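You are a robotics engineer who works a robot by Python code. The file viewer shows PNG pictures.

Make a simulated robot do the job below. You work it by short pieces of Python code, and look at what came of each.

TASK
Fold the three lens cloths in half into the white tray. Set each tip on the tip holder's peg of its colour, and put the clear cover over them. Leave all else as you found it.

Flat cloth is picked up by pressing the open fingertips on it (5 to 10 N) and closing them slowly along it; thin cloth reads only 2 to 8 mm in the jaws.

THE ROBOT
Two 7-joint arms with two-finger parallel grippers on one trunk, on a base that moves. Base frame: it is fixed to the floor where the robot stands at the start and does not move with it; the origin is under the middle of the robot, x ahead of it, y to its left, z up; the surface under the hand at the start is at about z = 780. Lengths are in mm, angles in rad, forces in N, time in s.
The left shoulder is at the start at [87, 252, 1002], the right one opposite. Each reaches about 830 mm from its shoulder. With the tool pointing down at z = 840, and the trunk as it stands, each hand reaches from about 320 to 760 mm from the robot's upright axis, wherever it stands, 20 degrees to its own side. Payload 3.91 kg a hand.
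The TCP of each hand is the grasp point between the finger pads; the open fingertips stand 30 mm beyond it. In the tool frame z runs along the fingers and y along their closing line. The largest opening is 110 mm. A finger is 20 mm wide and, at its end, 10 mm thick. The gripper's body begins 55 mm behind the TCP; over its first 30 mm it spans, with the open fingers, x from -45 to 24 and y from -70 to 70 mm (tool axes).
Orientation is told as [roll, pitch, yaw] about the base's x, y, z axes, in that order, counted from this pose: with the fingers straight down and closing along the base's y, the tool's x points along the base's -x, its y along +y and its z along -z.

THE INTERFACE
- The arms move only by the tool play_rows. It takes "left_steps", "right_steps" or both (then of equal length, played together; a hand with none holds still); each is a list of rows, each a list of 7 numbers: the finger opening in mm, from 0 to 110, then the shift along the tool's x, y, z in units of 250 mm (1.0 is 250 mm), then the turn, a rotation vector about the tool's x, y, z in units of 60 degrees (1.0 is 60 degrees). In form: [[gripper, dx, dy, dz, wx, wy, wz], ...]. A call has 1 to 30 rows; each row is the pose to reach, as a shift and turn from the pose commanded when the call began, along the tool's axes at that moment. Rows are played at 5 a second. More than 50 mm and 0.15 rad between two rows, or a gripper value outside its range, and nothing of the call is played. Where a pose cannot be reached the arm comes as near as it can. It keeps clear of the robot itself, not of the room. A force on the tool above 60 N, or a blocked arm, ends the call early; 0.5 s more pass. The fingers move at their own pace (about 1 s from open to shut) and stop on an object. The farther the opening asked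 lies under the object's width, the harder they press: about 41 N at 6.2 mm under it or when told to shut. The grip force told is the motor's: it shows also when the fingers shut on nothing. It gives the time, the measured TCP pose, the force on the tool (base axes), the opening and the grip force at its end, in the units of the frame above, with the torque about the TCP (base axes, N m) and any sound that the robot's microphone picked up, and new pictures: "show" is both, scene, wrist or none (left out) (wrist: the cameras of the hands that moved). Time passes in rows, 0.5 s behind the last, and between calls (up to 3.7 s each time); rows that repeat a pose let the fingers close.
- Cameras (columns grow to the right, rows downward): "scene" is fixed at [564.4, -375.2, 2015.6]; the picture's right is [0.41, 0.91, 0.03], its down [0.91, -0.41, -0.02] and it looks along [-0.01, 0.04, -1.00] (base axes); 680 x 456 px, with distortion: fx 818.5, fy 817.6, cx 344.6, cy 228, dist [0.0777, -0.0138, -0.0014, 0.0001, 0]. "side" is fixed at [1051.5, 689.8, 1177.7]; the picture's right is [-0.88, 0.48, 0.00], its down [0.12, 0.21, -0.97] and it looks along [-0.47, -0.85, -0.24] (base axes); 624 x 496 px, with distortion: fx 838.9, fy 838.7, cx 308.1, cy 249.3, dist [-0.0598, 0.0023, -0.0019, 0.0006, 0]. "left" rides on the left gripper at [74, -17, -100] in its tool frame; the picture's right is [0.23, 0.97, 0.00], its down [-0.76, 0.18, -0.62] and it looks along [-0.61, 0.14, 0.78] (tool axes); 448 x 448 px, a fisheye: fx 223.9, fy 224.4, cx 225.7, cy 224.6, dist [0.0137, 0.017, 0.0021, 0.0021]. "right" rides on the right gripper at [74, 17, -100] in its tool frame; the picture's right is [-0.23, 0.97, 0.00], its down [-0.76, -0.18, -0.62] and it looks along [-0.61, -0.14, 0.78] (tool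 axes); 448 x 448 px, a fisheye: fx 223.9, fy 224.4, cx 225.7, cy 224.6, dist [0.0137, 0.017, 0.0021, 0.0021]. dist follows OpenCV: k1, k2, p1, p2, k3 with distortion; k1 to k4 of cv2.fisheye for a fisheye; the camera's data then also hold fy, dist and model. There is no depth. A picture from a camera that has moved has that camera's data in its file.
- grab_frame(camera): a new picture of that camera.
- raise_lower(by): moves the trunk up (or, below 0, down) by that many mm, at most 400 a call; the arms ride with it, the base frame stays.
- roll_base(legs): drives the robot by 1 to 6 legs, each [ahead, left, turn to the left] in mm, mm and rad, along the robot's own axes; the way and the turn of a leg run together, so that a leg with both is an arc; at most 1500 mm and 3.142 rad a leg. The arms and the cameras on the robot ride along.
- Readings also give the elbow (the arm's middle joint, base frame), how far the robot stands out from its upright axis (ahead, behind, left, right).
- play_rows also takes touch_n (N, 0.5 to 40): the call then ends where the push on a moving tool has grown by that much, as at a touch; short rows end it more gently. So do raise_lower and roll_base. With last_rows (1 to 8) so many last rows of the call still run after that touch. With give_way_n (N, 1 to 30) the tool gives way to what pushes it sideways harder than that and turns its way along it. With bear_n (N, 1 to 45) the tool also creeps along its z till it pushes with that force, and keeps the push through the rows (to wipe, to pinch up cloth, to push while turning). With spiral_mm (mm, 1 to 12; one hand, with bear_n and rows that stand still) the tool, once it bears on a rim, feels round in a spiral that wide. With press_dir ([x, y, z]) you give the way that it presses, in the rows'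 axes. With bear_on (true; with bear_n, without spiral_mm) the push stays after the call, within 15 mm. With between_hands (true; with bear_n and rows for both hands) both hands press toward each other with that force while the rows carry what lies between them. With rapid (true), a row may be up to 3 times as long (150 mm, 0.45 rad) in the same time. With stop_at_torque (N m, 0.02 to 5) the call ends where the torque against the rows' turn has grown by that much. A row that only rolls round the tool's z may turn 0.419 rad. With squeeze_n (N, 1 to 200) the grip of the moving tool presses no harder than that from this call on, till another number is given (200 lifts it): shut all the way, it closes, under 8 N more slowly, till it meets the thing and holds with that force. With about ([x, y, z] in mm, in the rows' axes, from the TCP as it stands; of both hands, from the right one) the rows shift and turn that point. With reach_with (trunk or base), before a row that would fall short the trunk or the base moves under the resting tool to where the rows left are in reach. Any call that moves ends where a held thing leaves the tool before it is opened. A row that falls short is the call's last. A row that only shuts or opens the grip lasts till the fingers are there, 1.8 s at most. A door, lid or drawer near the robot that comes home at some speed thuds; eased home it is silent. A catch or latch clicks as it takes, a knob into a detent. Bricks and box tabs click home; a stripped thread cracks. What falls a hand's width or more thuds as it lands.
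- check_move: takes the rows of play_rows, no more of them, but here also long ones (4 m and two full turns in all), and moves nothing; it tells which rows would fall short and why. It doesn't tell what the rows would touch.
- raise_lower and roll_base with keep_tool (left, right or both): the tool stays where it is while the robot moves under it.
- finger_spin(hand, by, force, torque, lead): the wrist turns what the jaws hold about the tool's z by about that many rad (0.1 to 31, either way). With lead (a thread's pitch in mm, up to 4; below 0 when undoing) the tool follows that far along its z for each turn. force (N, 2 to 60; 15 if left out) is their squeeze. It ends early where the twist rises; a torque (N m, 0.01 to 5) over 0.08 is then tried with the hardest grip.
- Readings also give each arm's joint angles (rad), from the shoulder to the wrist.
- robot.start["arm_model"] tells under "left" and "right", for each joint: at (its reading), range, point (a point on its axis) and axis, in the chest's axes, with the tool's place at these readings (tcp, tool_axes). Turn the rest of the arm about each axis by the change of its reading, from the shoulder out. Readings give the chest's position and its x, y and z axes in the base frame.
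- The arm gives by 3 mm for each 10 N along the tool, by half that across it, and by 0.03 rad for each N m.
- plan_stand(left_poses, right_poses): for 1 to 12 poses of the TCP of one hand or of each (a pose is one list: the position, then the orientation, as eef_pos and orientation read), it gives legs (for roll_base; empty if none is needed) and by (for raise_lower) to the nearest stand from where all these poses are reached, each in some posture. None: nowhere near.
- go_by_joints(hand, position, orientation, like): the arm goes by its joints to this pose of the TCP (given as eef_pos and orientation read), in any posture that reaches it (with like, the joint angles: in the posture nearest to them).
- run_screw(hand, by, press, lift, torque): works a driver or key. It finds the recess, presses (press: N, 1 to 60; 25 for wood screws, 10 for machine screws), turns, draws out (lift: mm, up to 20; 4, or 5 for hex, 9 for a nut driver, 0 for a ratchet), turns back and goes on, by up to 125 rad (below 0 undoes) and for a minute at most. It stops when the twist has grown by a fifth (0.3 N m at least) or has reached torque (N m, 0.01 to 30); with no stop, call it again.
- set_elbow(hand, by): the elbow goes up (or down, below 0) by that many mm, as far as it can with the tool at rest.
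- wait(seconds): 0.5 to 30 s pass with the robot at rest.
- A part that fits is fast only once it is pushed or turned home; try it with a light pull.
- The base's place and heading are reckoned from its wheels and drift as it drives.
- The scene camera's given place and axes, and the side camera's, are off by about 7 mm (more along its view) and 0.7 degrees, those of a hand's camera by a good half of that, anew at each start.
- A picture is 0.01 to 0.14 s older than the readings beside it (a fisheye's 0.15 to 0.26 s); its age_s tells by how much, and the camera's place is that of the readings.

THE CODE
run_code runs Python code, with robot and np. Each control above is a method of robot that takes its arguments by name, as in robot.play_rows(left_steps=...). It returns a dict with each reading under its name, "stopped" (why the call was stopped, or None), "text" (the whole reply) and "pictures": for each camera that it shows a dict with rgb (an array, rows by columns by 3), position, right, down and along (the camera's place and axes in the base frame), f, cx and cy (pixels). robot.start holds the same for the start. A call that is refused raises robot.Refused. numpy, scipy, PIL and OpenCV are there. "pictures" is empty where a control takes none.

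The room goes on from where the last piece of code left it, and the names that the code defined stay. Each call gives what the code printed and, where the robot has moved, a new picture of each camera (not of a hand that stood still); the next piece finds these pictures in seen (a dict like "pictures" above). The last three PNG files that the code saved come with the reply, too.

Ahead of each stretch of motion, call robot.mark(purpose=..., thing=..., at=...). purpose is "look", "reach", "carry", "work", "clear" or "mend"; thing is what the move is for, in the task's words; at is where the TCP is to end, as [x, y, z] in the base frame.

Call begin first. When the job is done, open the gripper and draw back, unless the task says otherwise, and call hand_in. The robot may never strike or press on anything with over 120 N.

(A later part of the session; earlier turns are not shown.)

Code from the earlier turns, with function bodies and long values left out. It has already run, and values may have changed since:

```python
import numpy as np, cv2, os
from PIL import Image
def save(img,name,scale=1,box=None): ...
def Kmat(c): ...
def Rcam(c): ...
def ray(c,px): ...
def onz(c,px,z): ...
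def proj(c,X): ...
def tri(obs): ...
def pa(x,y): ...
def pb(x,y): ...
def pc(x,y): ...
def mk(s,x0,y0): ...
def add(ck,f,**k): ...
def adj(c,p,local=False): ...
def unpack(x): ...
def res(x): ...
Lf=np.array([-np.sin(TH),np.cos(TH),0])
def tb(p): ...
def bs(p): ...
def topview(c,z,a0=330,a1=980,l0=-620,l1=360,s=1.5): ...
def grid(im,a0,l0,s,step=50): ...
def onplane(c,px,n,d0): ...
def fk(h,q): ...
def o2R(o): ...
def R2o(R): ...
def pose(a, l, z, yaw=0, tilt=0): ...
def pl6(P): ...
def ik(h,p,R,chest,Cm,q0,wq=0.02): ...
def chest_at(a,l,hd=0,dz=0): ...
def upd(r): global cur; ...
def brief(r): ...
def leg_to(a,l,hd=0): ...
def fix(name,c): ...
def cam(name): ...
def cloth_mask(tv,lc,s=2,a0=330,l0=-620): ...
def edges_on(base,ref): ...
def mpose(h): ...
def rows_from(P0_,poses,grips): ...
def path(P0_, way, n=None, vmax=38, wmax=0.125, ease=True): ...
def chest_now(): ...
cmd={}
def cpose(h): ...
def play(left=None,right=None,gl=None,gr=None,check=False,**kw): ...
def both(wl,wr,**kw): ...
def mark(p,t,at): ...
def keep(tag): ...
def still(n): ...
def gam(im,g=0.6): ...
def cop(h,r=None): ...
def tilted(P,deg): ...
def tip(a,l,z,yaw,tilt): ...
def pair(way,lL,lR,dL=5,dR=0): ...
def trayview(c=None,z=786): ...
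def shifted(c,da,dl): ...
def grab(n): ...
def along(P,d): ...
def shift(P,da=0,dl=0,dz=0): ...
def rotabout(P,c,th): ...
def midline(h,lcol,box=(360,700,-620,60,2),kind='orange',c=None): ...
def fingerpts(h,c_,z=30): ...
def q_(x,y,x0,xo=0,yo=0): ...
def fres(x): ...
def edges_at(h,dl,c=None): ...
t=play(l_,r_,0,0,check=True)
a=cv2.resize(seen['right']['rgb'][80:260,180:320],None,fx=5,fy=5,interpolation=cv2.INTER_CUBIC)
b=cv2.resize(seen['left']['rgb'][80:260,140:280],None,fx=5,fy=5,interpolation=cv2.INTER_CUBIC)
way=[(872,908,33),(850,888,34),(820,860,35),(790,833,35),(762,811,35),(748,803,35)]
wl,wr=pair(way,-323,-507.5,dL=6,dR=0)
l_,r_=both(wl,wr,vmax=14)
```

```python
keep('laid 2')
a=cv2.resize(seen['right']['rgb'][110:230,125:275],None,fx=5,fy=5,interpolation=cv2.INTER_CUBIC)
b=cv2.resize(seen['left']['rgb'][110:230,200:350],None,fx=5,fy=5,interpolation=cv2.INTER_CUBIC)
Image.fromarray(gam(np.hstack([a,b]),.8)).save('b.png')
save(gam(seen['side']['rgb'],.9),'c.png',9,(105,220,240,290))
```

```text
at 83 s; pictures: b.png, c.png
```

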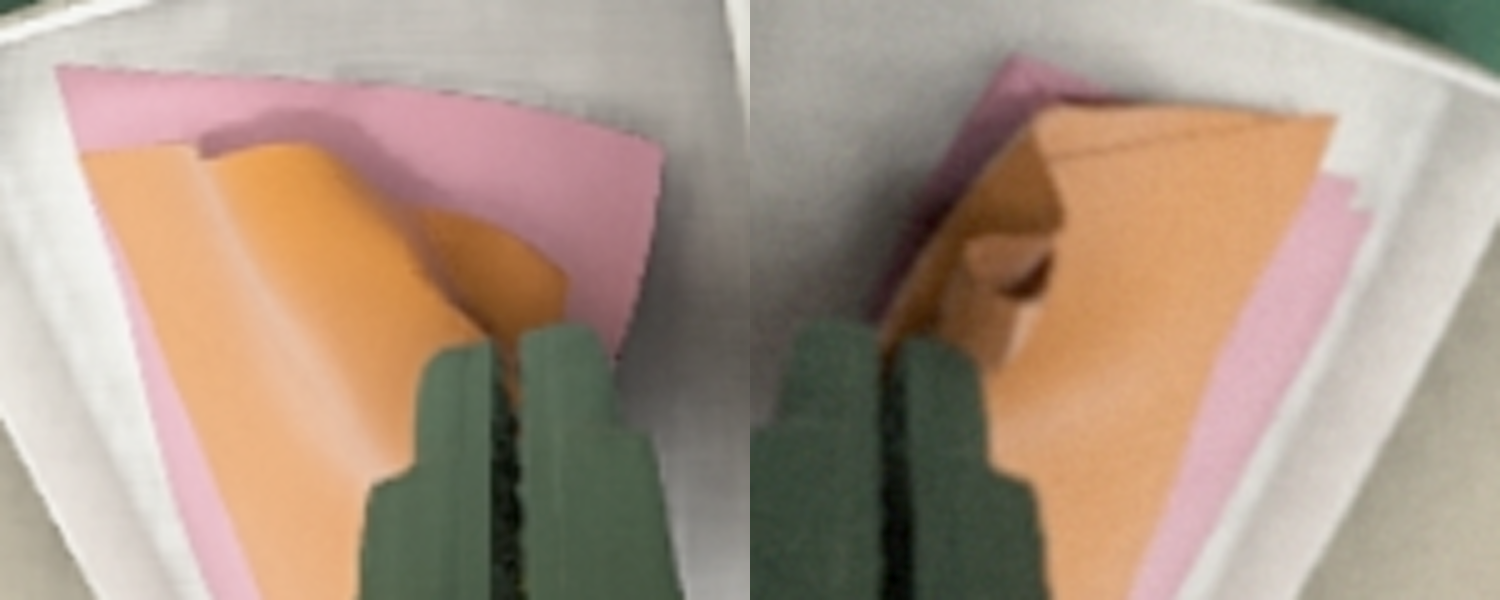

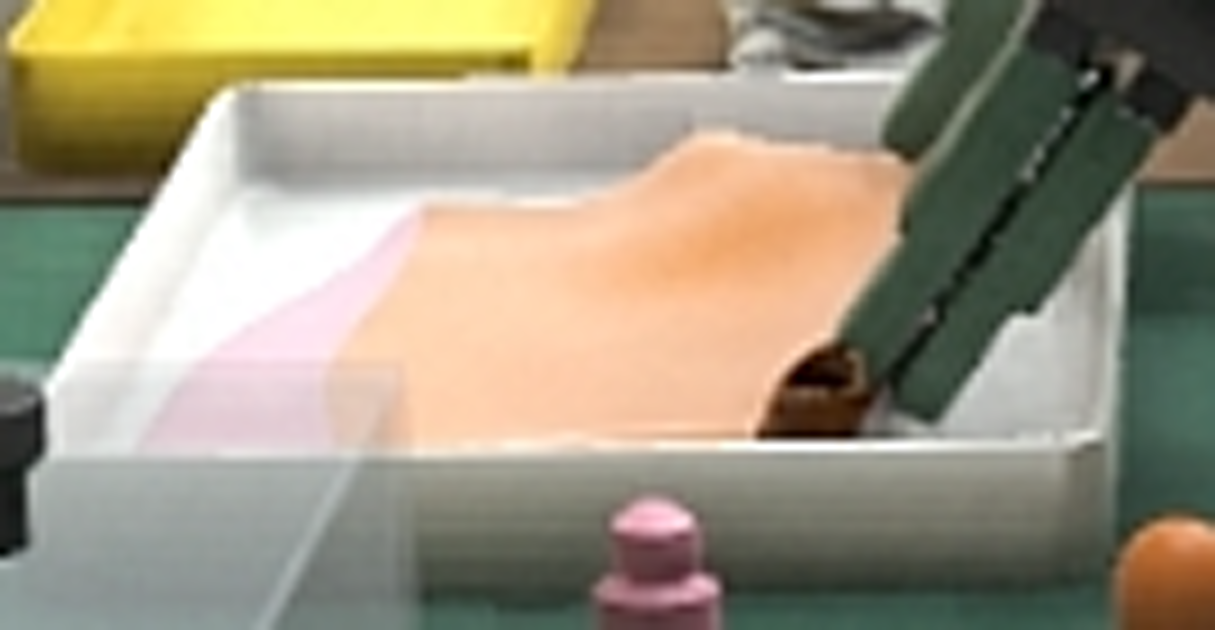

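```python
mark('mend','orange lens cloth',tip(748,-415,803,-90,35)[0])
wl,wr=pair([(790,860,35),(850,925,36),(903,932,37)],-323,-507.5,dL=6); l_,r_=both(wl,wr,vmax=22); print(len(l_))
t=play(l_,r_,0,0,check=True)
if 'every row' in t: r=play(l_,r_,0,0)
def ends(boxr=(170,70,330,260),boxl=(130,70,290,260),s=4.5):
    a=cv2.resize(grab('right')['rgb'][boxr[1]:boxr[3],boxr[0]:boxr[2]],None,fx=s,fy=s,interpolation=cv2.INTER_CUBIC)
    b=cv2.resize(grab('left')['rgb'][boxl[1]:boxl[3],boxl[0]:boxl[2]],None,fx=s,fy=s,interpolation=cv2.INTER_CUBIC)
    Image.fromarray(gam(np.hstack([a,b]),.8)).save('b.png')
ends(); save(gam(grab('side')['rgb'],.7),'c.png',8,(85,165,200,285))
Image.fromarray(grid(topview(grab('scene'),805,800,960,-600,-230,3.5),800,-600,3.5)).save('a.png')
```

```text
12
every row is in reach
t=86.3 stopped=None
 left tb=[ 890.3 -323.3  957.1] o=[  37.    -0.1 -114.2] F=[-0.3 -0.  -0.1] gap=2.0 gf=4.8 q=[2.353, 0.089, -1.517, 0.682, 1.246, -1.204, -0.929]
 right tb=[ 885.8 -507.   951.8] o=[-36.6   0.3  65.9] F=[-0.3  0.3 -0.3] gap=2.0 gf=7.0 q=[2.374, 0.03, -1.602, 0.648, 1.314, -1.185, -0.901]
at 87 s; pictures: scene, right, left, side, b.png, c.png, a.png
```

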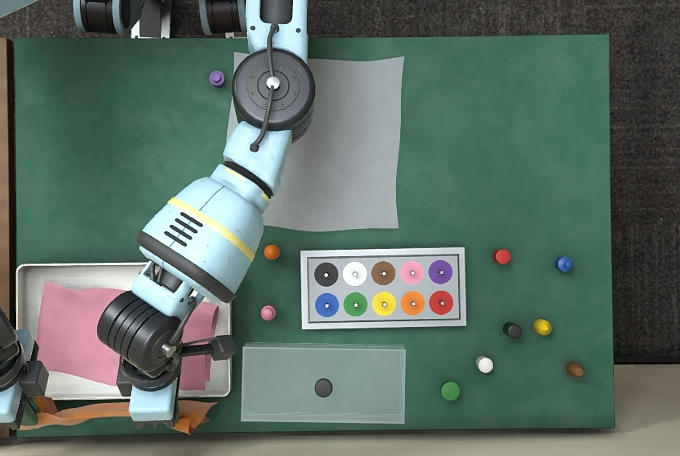

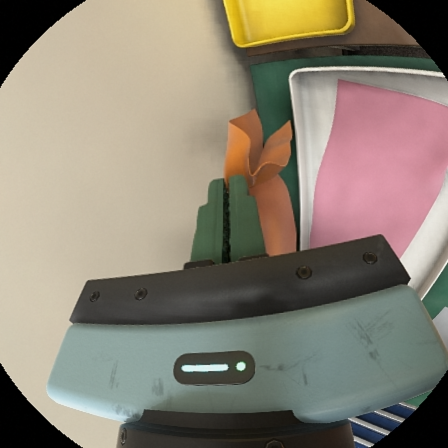

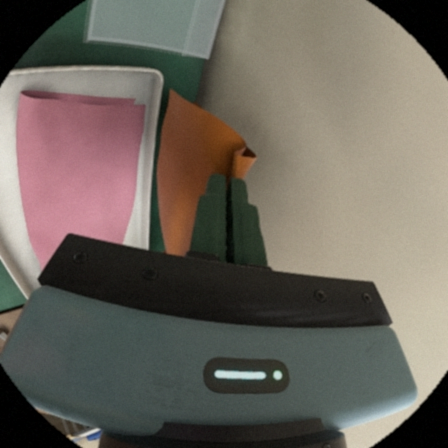

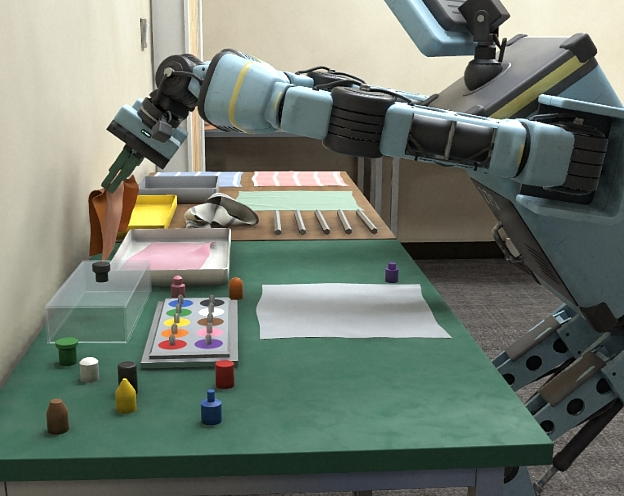

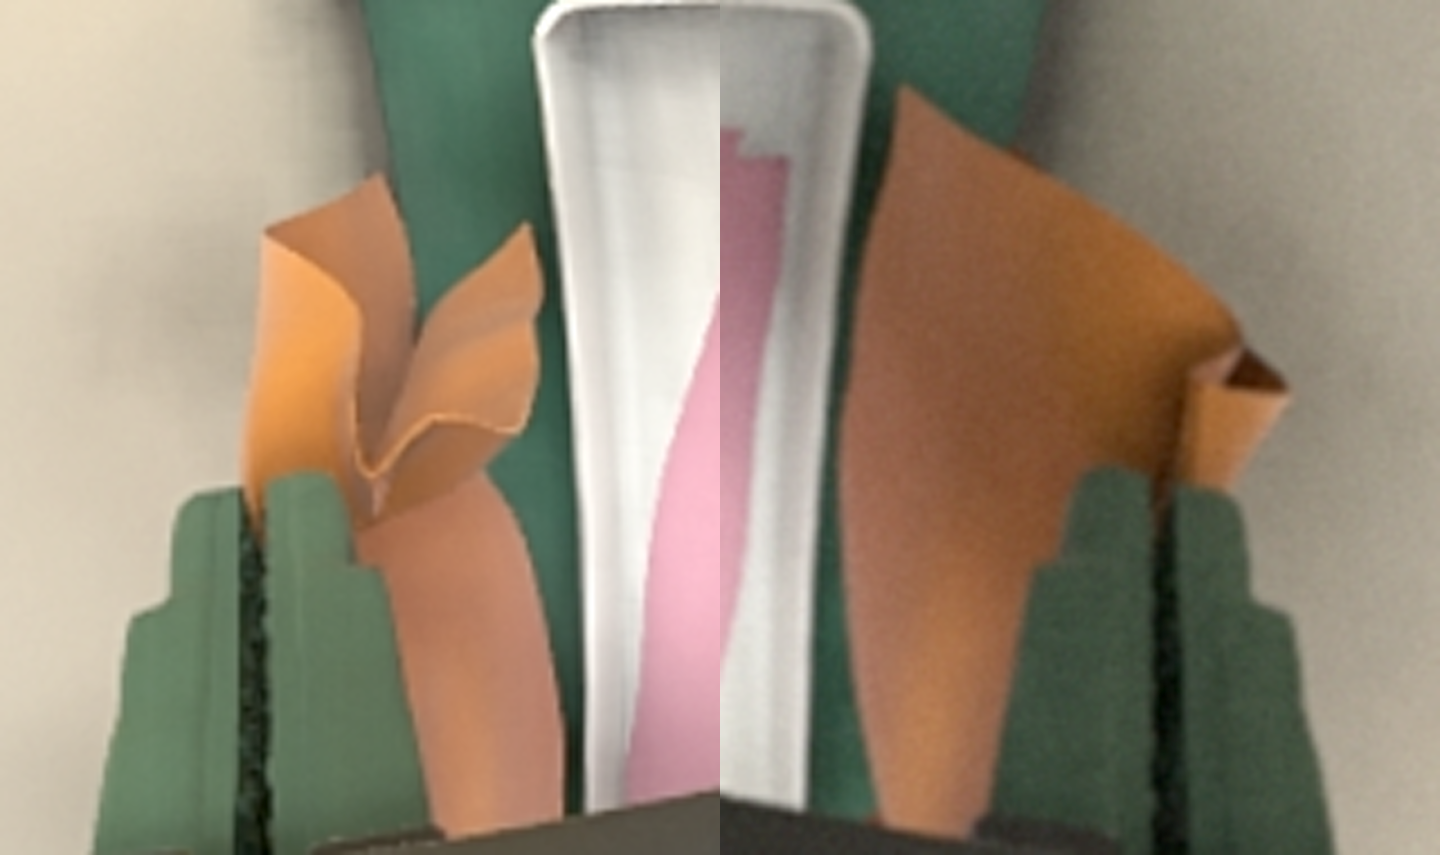

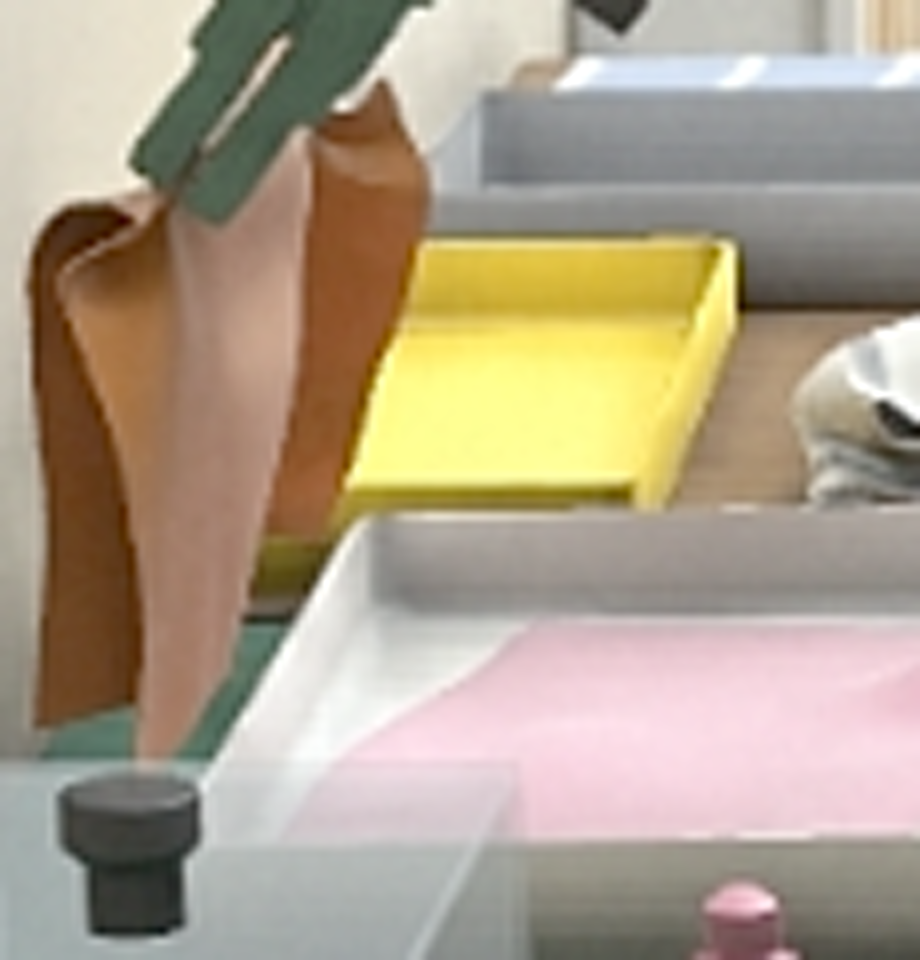

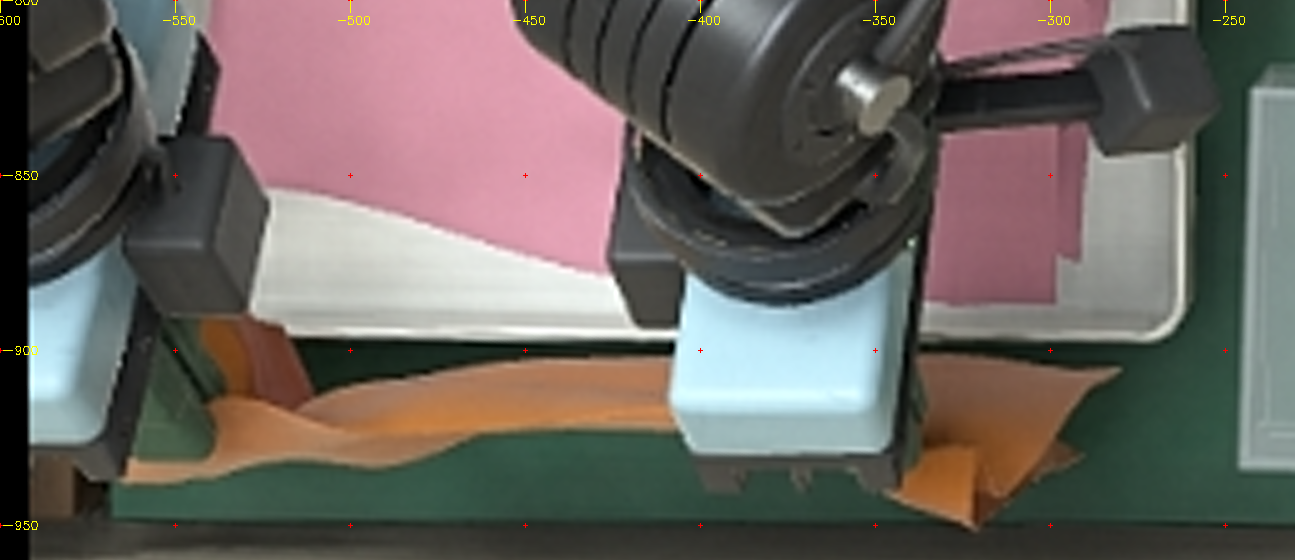

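```python
way=[(905,908,37),(897,897,37),(865,887,36),(825,866,35),(788,837,35),(764,813,35),(752,804,35)]
wl,wr=pair(way,-324,-508.5,dL=6,dR=0)
l_,r_=both(wl,wr,vmax=14); print(len(l_)); t=play(l_,r_,0,0,check=True)
if 'every row' in t: r=play(l_,r_,0,0)
Image.fromarray(trayview(grab('scene'),790)).save('a.png')
ends((125,110,275,230),(200,110,350,230),5); save(gam(grab('side')['rgb'],.9),'c.png',9,(105,220,240,290))
```

```text
17
every row is in reach
t=90.9 stopped=None
 left tb=[ 740.9 -324.1  829.7] o=[  35.1   -0.2 -114.2] F=[0.  0.  0.1] gap=2.0 gf=4.8 q=[2.239, 0.471, -1.679, 1.665, 1.012, -1.278, -0.262]
 right tb=[ 734.8 -508.2  829.3] o=[-34.8  -0.2  65.7] F=[-0.2  0.4  0. ] gap=2.0 gf=7.7 q=[2.304, 0.407, -1.763, 1.651, 1.058, -1.246, -0.194]
at 91 s; pictures: scene, right, left, side, a.png, b.png, c.png
```

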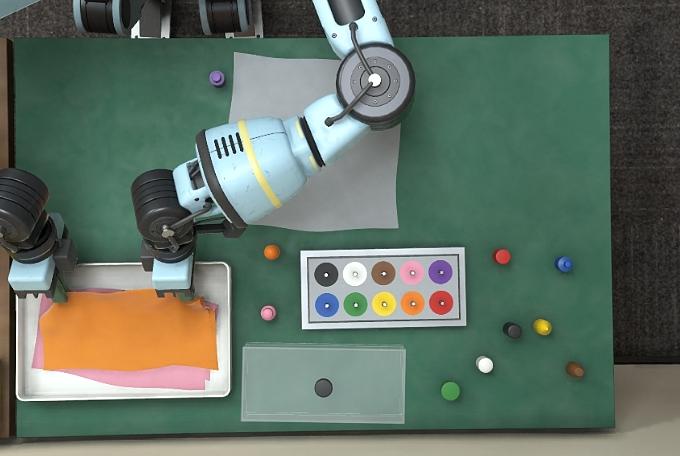

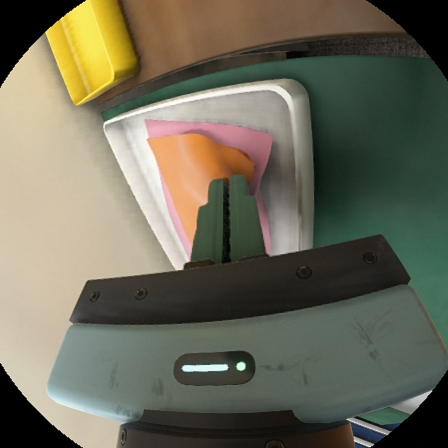

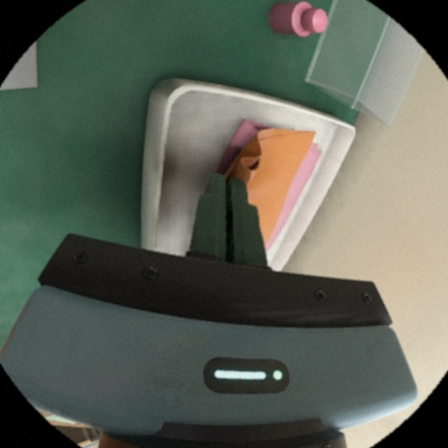

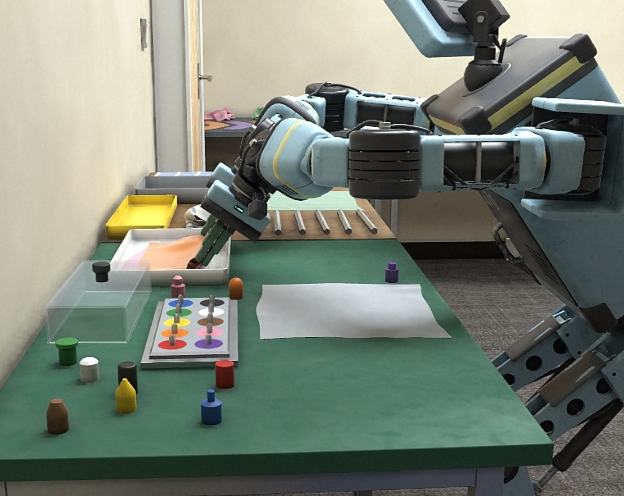

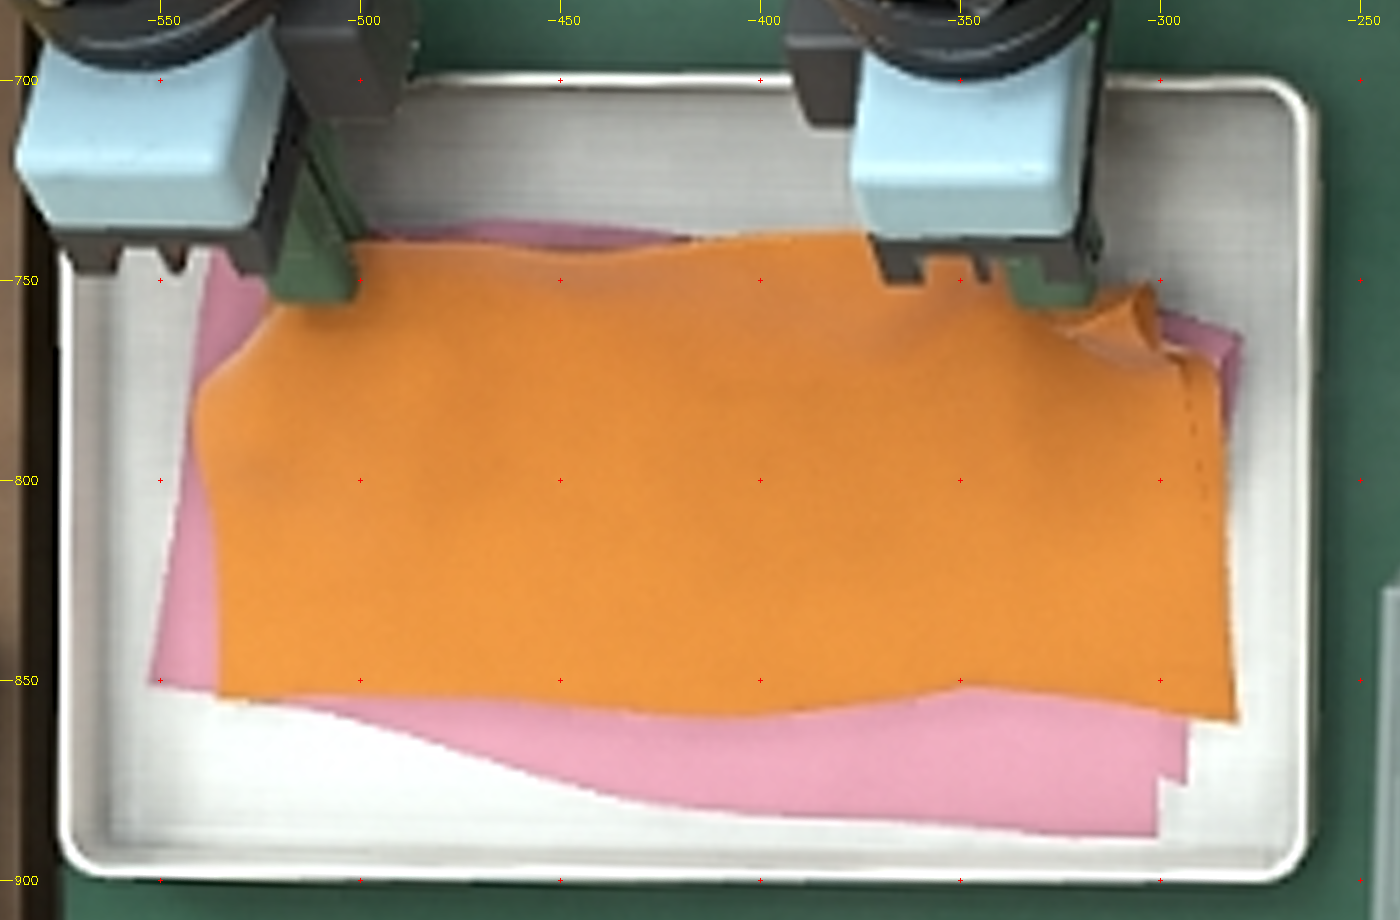

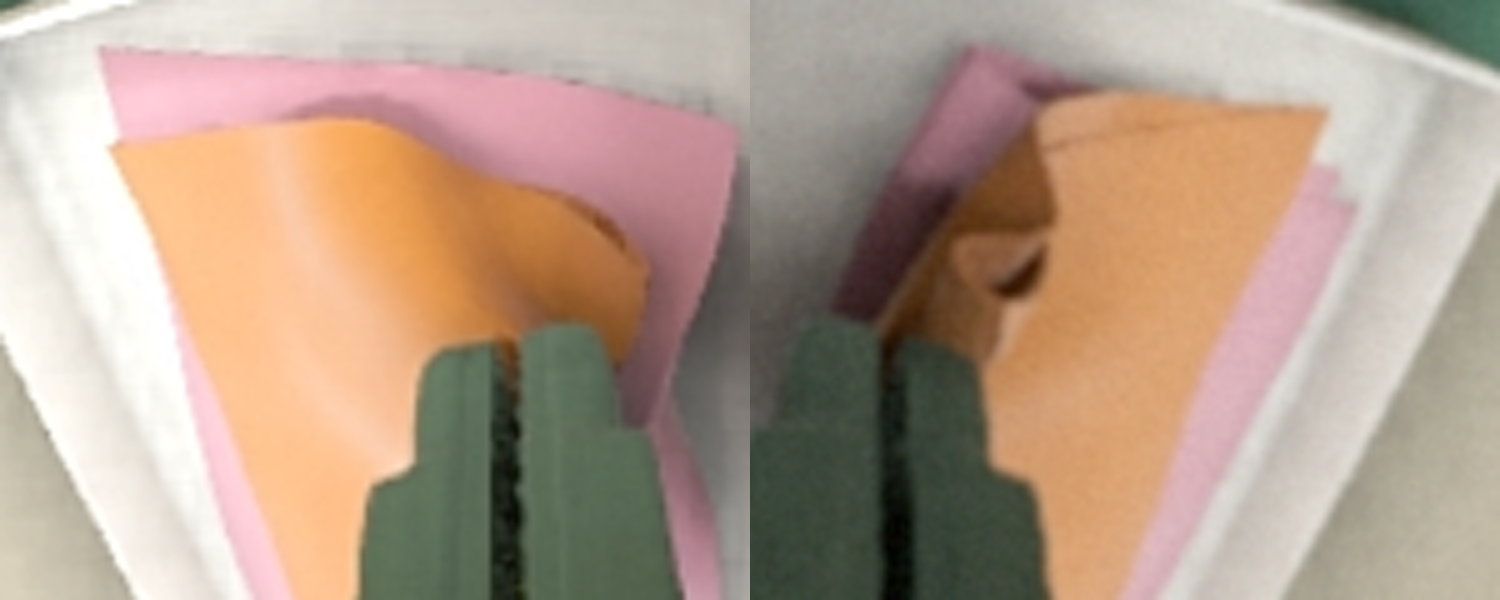

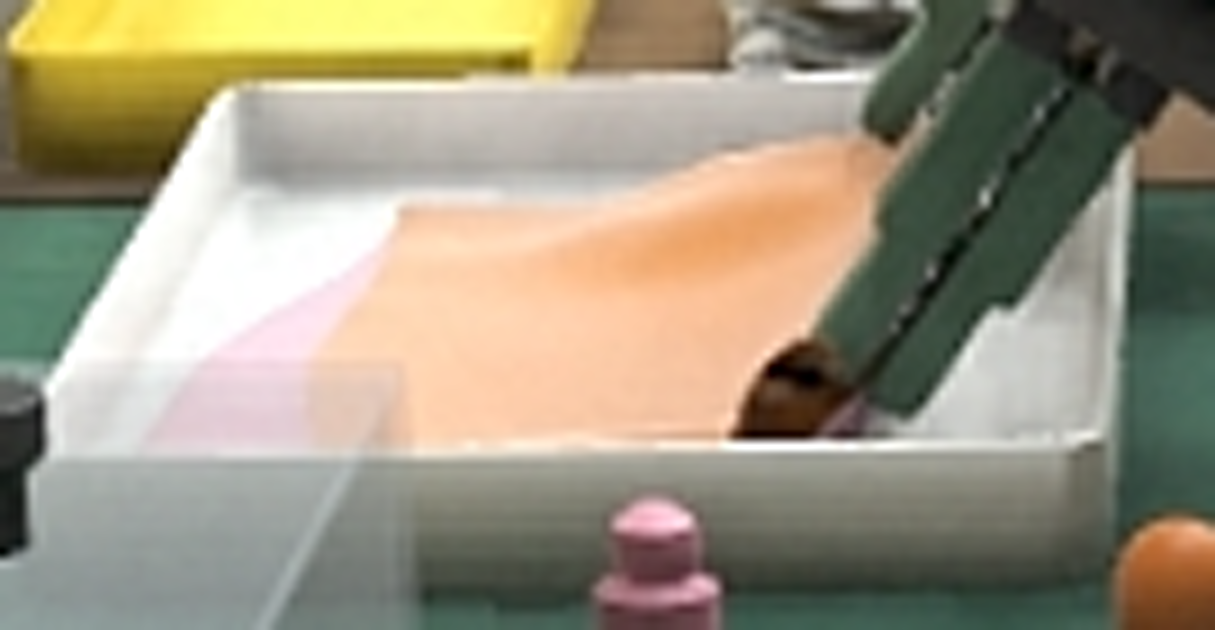

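```python
keep('laid 2b')
mark('clear','orange lens cloth',bs([720,-415,880]))
PL,PR=cpose('left'),cpose('right')
l_=[along(PL,-2),along(PL,-6)]+path(along(PL,-6),[along(PL,-32),tip(735,-324,850,-90,22)],n=5,ease=False)
r_=[along(PR,-2),along(PR,-6)]+path(along(PR,-6),[along(PR,-32),tip(729,-508.5,850,90,22)],n=5,ease=False)
g=[14,18]+[22]*5
r=play(l_,r_,g,g)
Image.fromarray(trayview(grab('scene'),790)).save('a.png')
ends((120,90,270,220),(190,100,340,230),5); save(gam(grab('side')['rgb'],.9),'c.png',9,(105,220,240,290))
```

```text
t=92.8 stopped=None
 left tb=[ 723.  -325.   877.9] o=[  22.2   -0.2 -114.1] F=[-0.4  0.  -0.1] gap=22.1 gf=0.0 q=[2.32, 0.44, -1.595, 1.562, 1.335, -1.433, -0.426]
 right tb=[ 717.8 -507.7  878. ] o=[-22.   -0.1  65.6] F=[-0.   0.1 -0.2] gap=22.1 gf=0.0 q=[2.381, 0.382, -1.681, 1.546, 1.391, -1.386, -0.377]
at 93 s; pictures: scene, right, left, side, a.png, b.png, c.png
```

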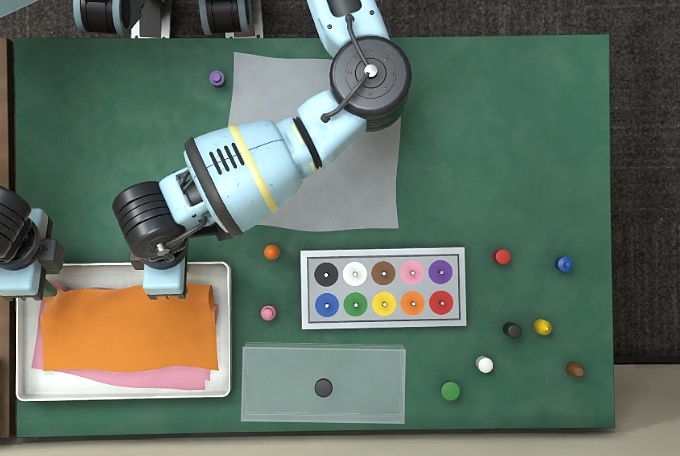

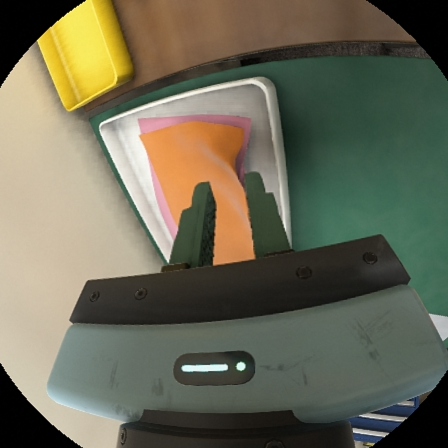

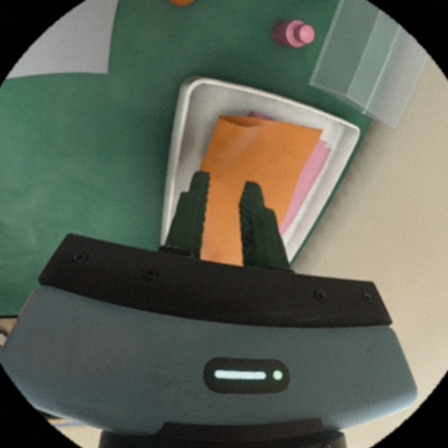

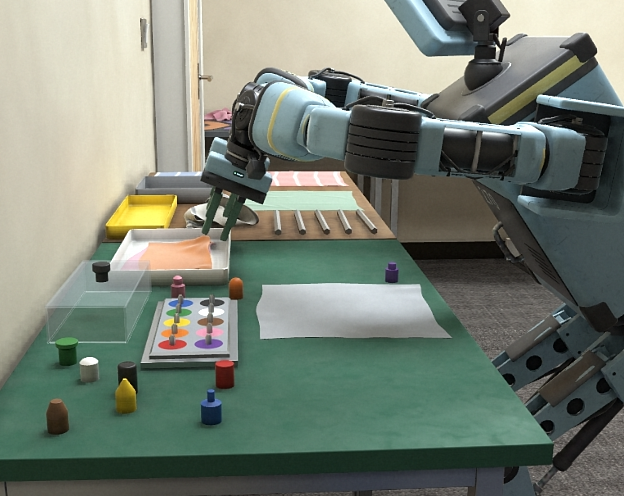

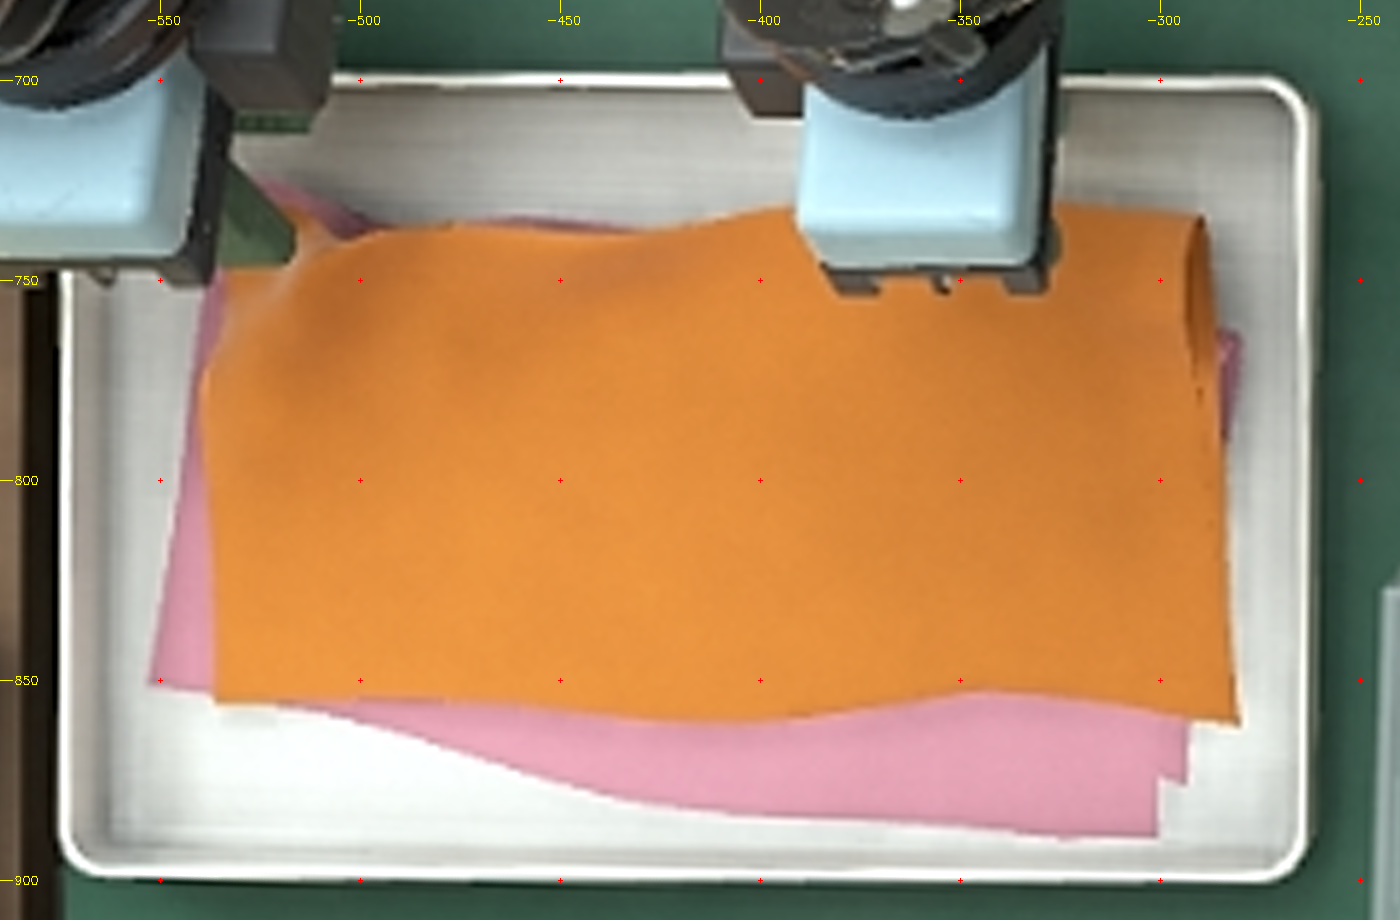

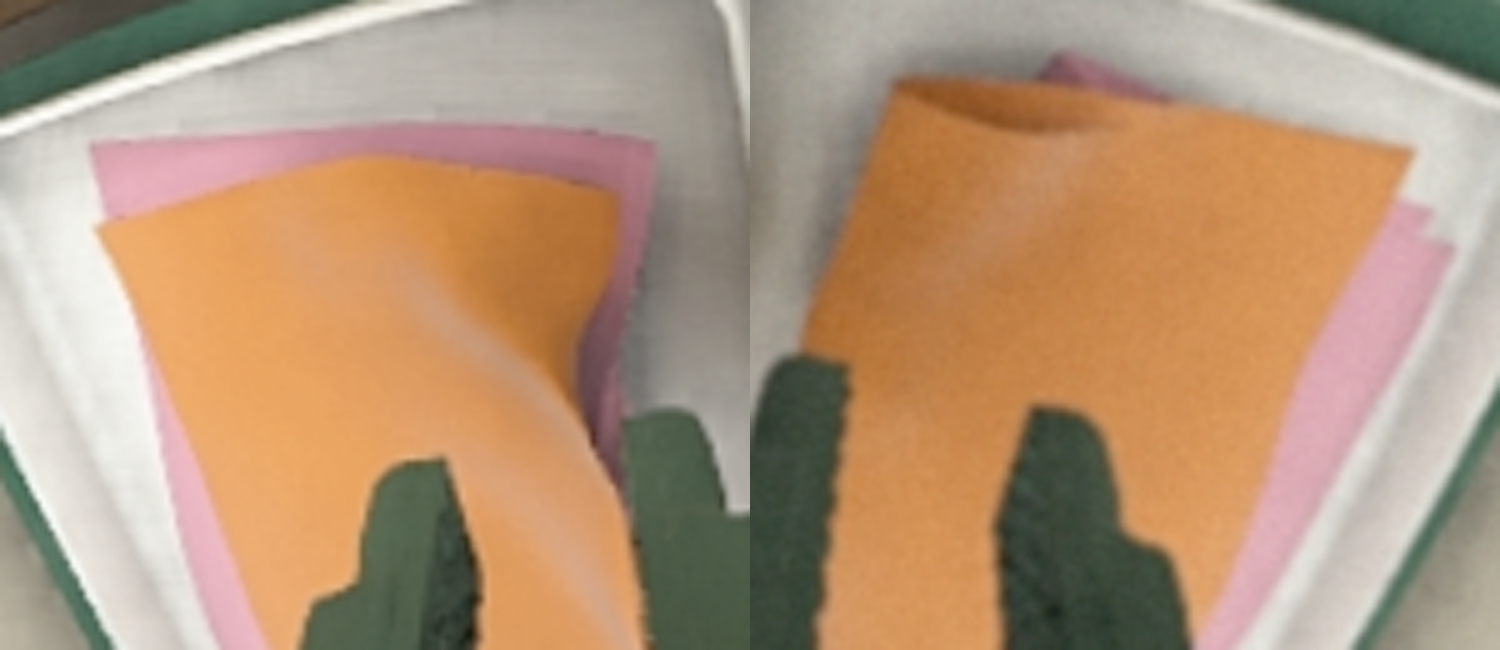

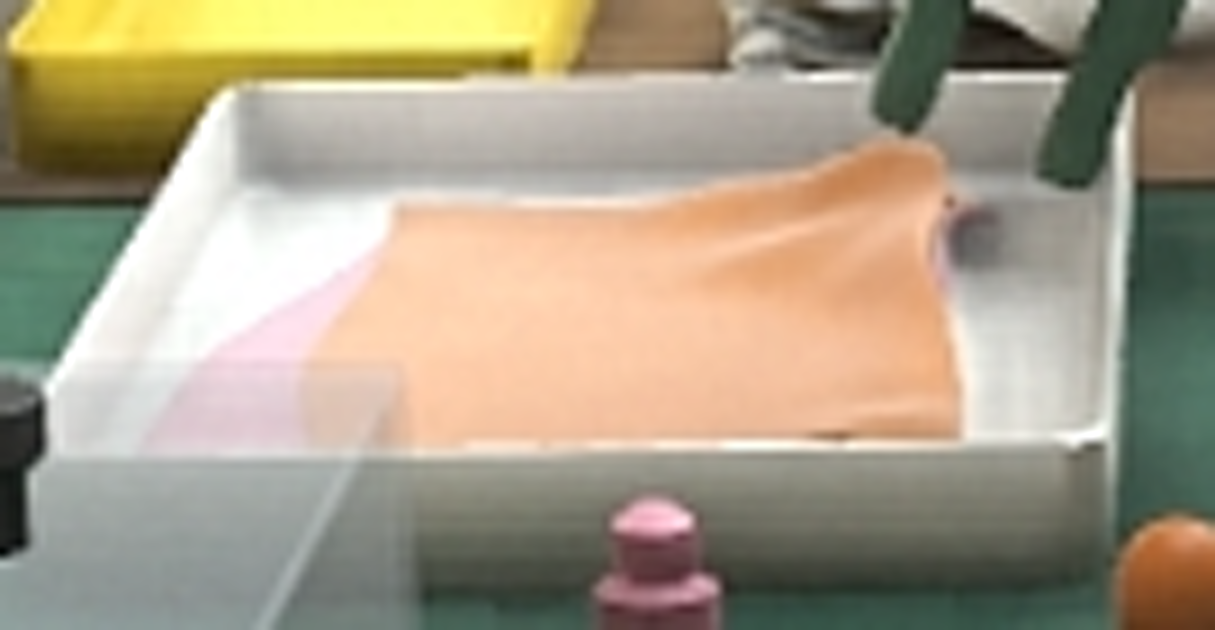

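```python
keep('released 2')
for l in(-490,-505,-520): print(tb(onplane(cam('side'),(205.5,235.3),Lf,l)))
print('corner',tb(onplane(cam('side'),(105+398/9,220+205/9),Lf,-536)),'left fold',tb(onplane(cam('side'),(105+960/9,220+410/9),Lf,-290)))
im=grid(topview(cam('right'),790,700,900,-590,-420,5),700,-590,5,10)
Image.fromarray(im).save('a.png')
```

```text
[ 743.81 -490.    813.44]
[ 744.48 -505.    809.96]
[ 745.15 -520.    806.48]
corner [ 854.82 -536.    789.2 ] left fold [ 725.91 -290.    808.24]
at 93 s; pictures: a.png
```

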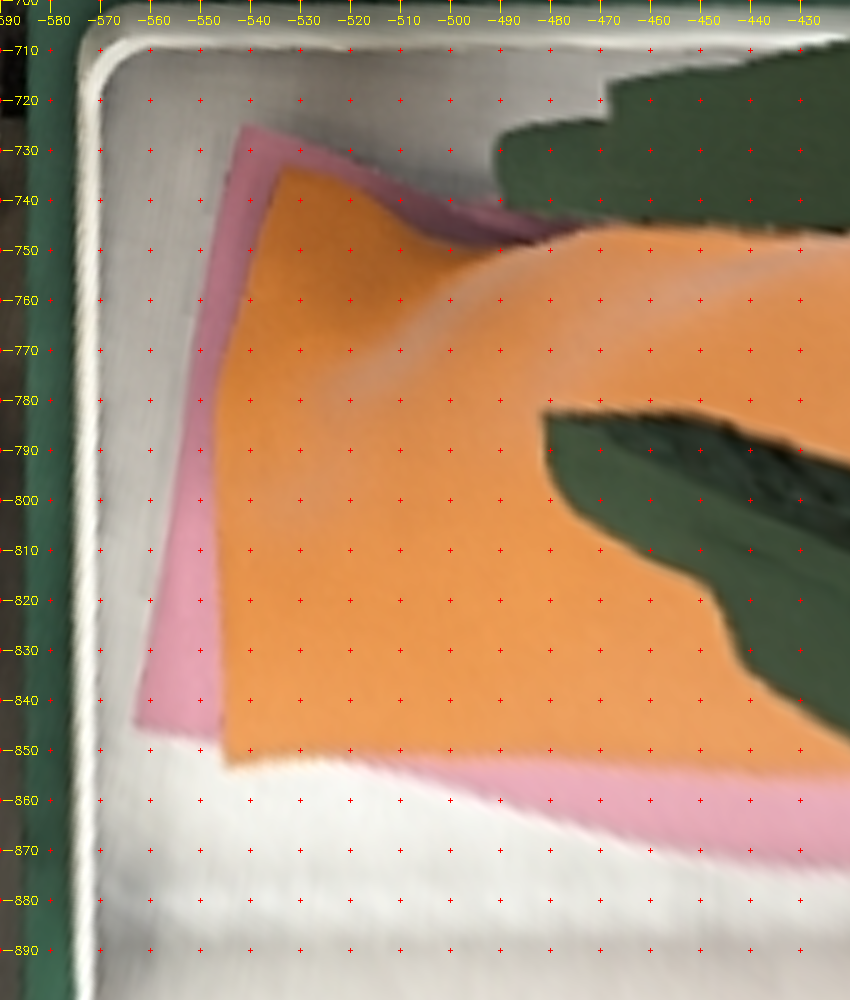

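```python
mark('mend','orange lens cloth',tip(752,-545,792,90,4)[0])
wl=[tip(770,-320,825,-90,12),tip(785,-318,793,-90,8)]; wr=[tip(748,-482,835,90,10),tip(754,-472,797,90,4)]
l_,r_=both(wl,wr,vmax=18); t=play(l_,r_,12,12,check=True)
if 'every row' in t:
    r=play(l_,r_,12,12)
    r=play(left=[cpose('left')]*4,gl=12,bear_n=3.5)
    r_=path(cpose('right'),[tip(754,-480,791.5,90,4),tip(754,-515,790,90,4),tip(755,-546,790,90,4)],vmax=11)
    r=play(right=r_,gr=12)
    Image.fromarray(trayview(grab('scene'),790)).save('a.png')
    save(gam(grab('side')['rgb'],.9),'c.png',9,(105,220,240,290))
```

```text
every row is in reach
t=94.5 stopped=None
 left tb=[ 781.1 -318.2  822.9] o=[   8.2   -0.1 -114. ] F=[-0.1 -0.2  0.2] gap=11.9 gf=0.1 q=[2.206, 0.232, -1.571, 0.99, 1.484, -1.478, -0.805]
 right tb=[ 752.1 -472.5  827. ] o=[-3.8 -0.2 65.6] F=[-0.1  0.2  0.1] gap=11.9 gf=0.2 q=[2.244, 0.099, -1.63, 0.946, 1.597, -1.511, -0.721]
t=95.6 stopped=None
 left tb=[ 781.3 -318.3  817.5] o=[   8.2   -0.1 -114. ] F=[-0.5  0.1  2.6] gap=11.9 gf=0.1 q=[2.197, 0.232, -1.573, 0.99, 1.477, -1.47, -0.803]
 right tb=[ 752.  -472.3  827.5] o=[-3.9 -0.2 65.6] F=[-0.1  0.3  0.1] gap=11.9 gf=0.1 q=[2.244, 0.099, -1.63, 0.948, 1.597, -1.511, -0.719]
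t=97.7 stopped=None
 left tb=[ 781.2 -318.4  817.5] o=[   8.2   -0.1 -114. ] F=[-0.2 -0.4  2. ] gap=11.9 gf=0.1 q=[2.201, 0.232, -1.571, 0.991, 1.478, -1.473, -0.803]
 right tb=[ 752.2 -545.2  820.3] o=[-3.8 -0.2 65.6] F=[-0.3  0.1  0.1] gap=11.9 gf=0.0 q=[2.25, 0.295, -1.651, 1.11, 1.602, -1.489, -0.754]
at 98 s; pictures: scene, right, left, side, a.png, c.png
```

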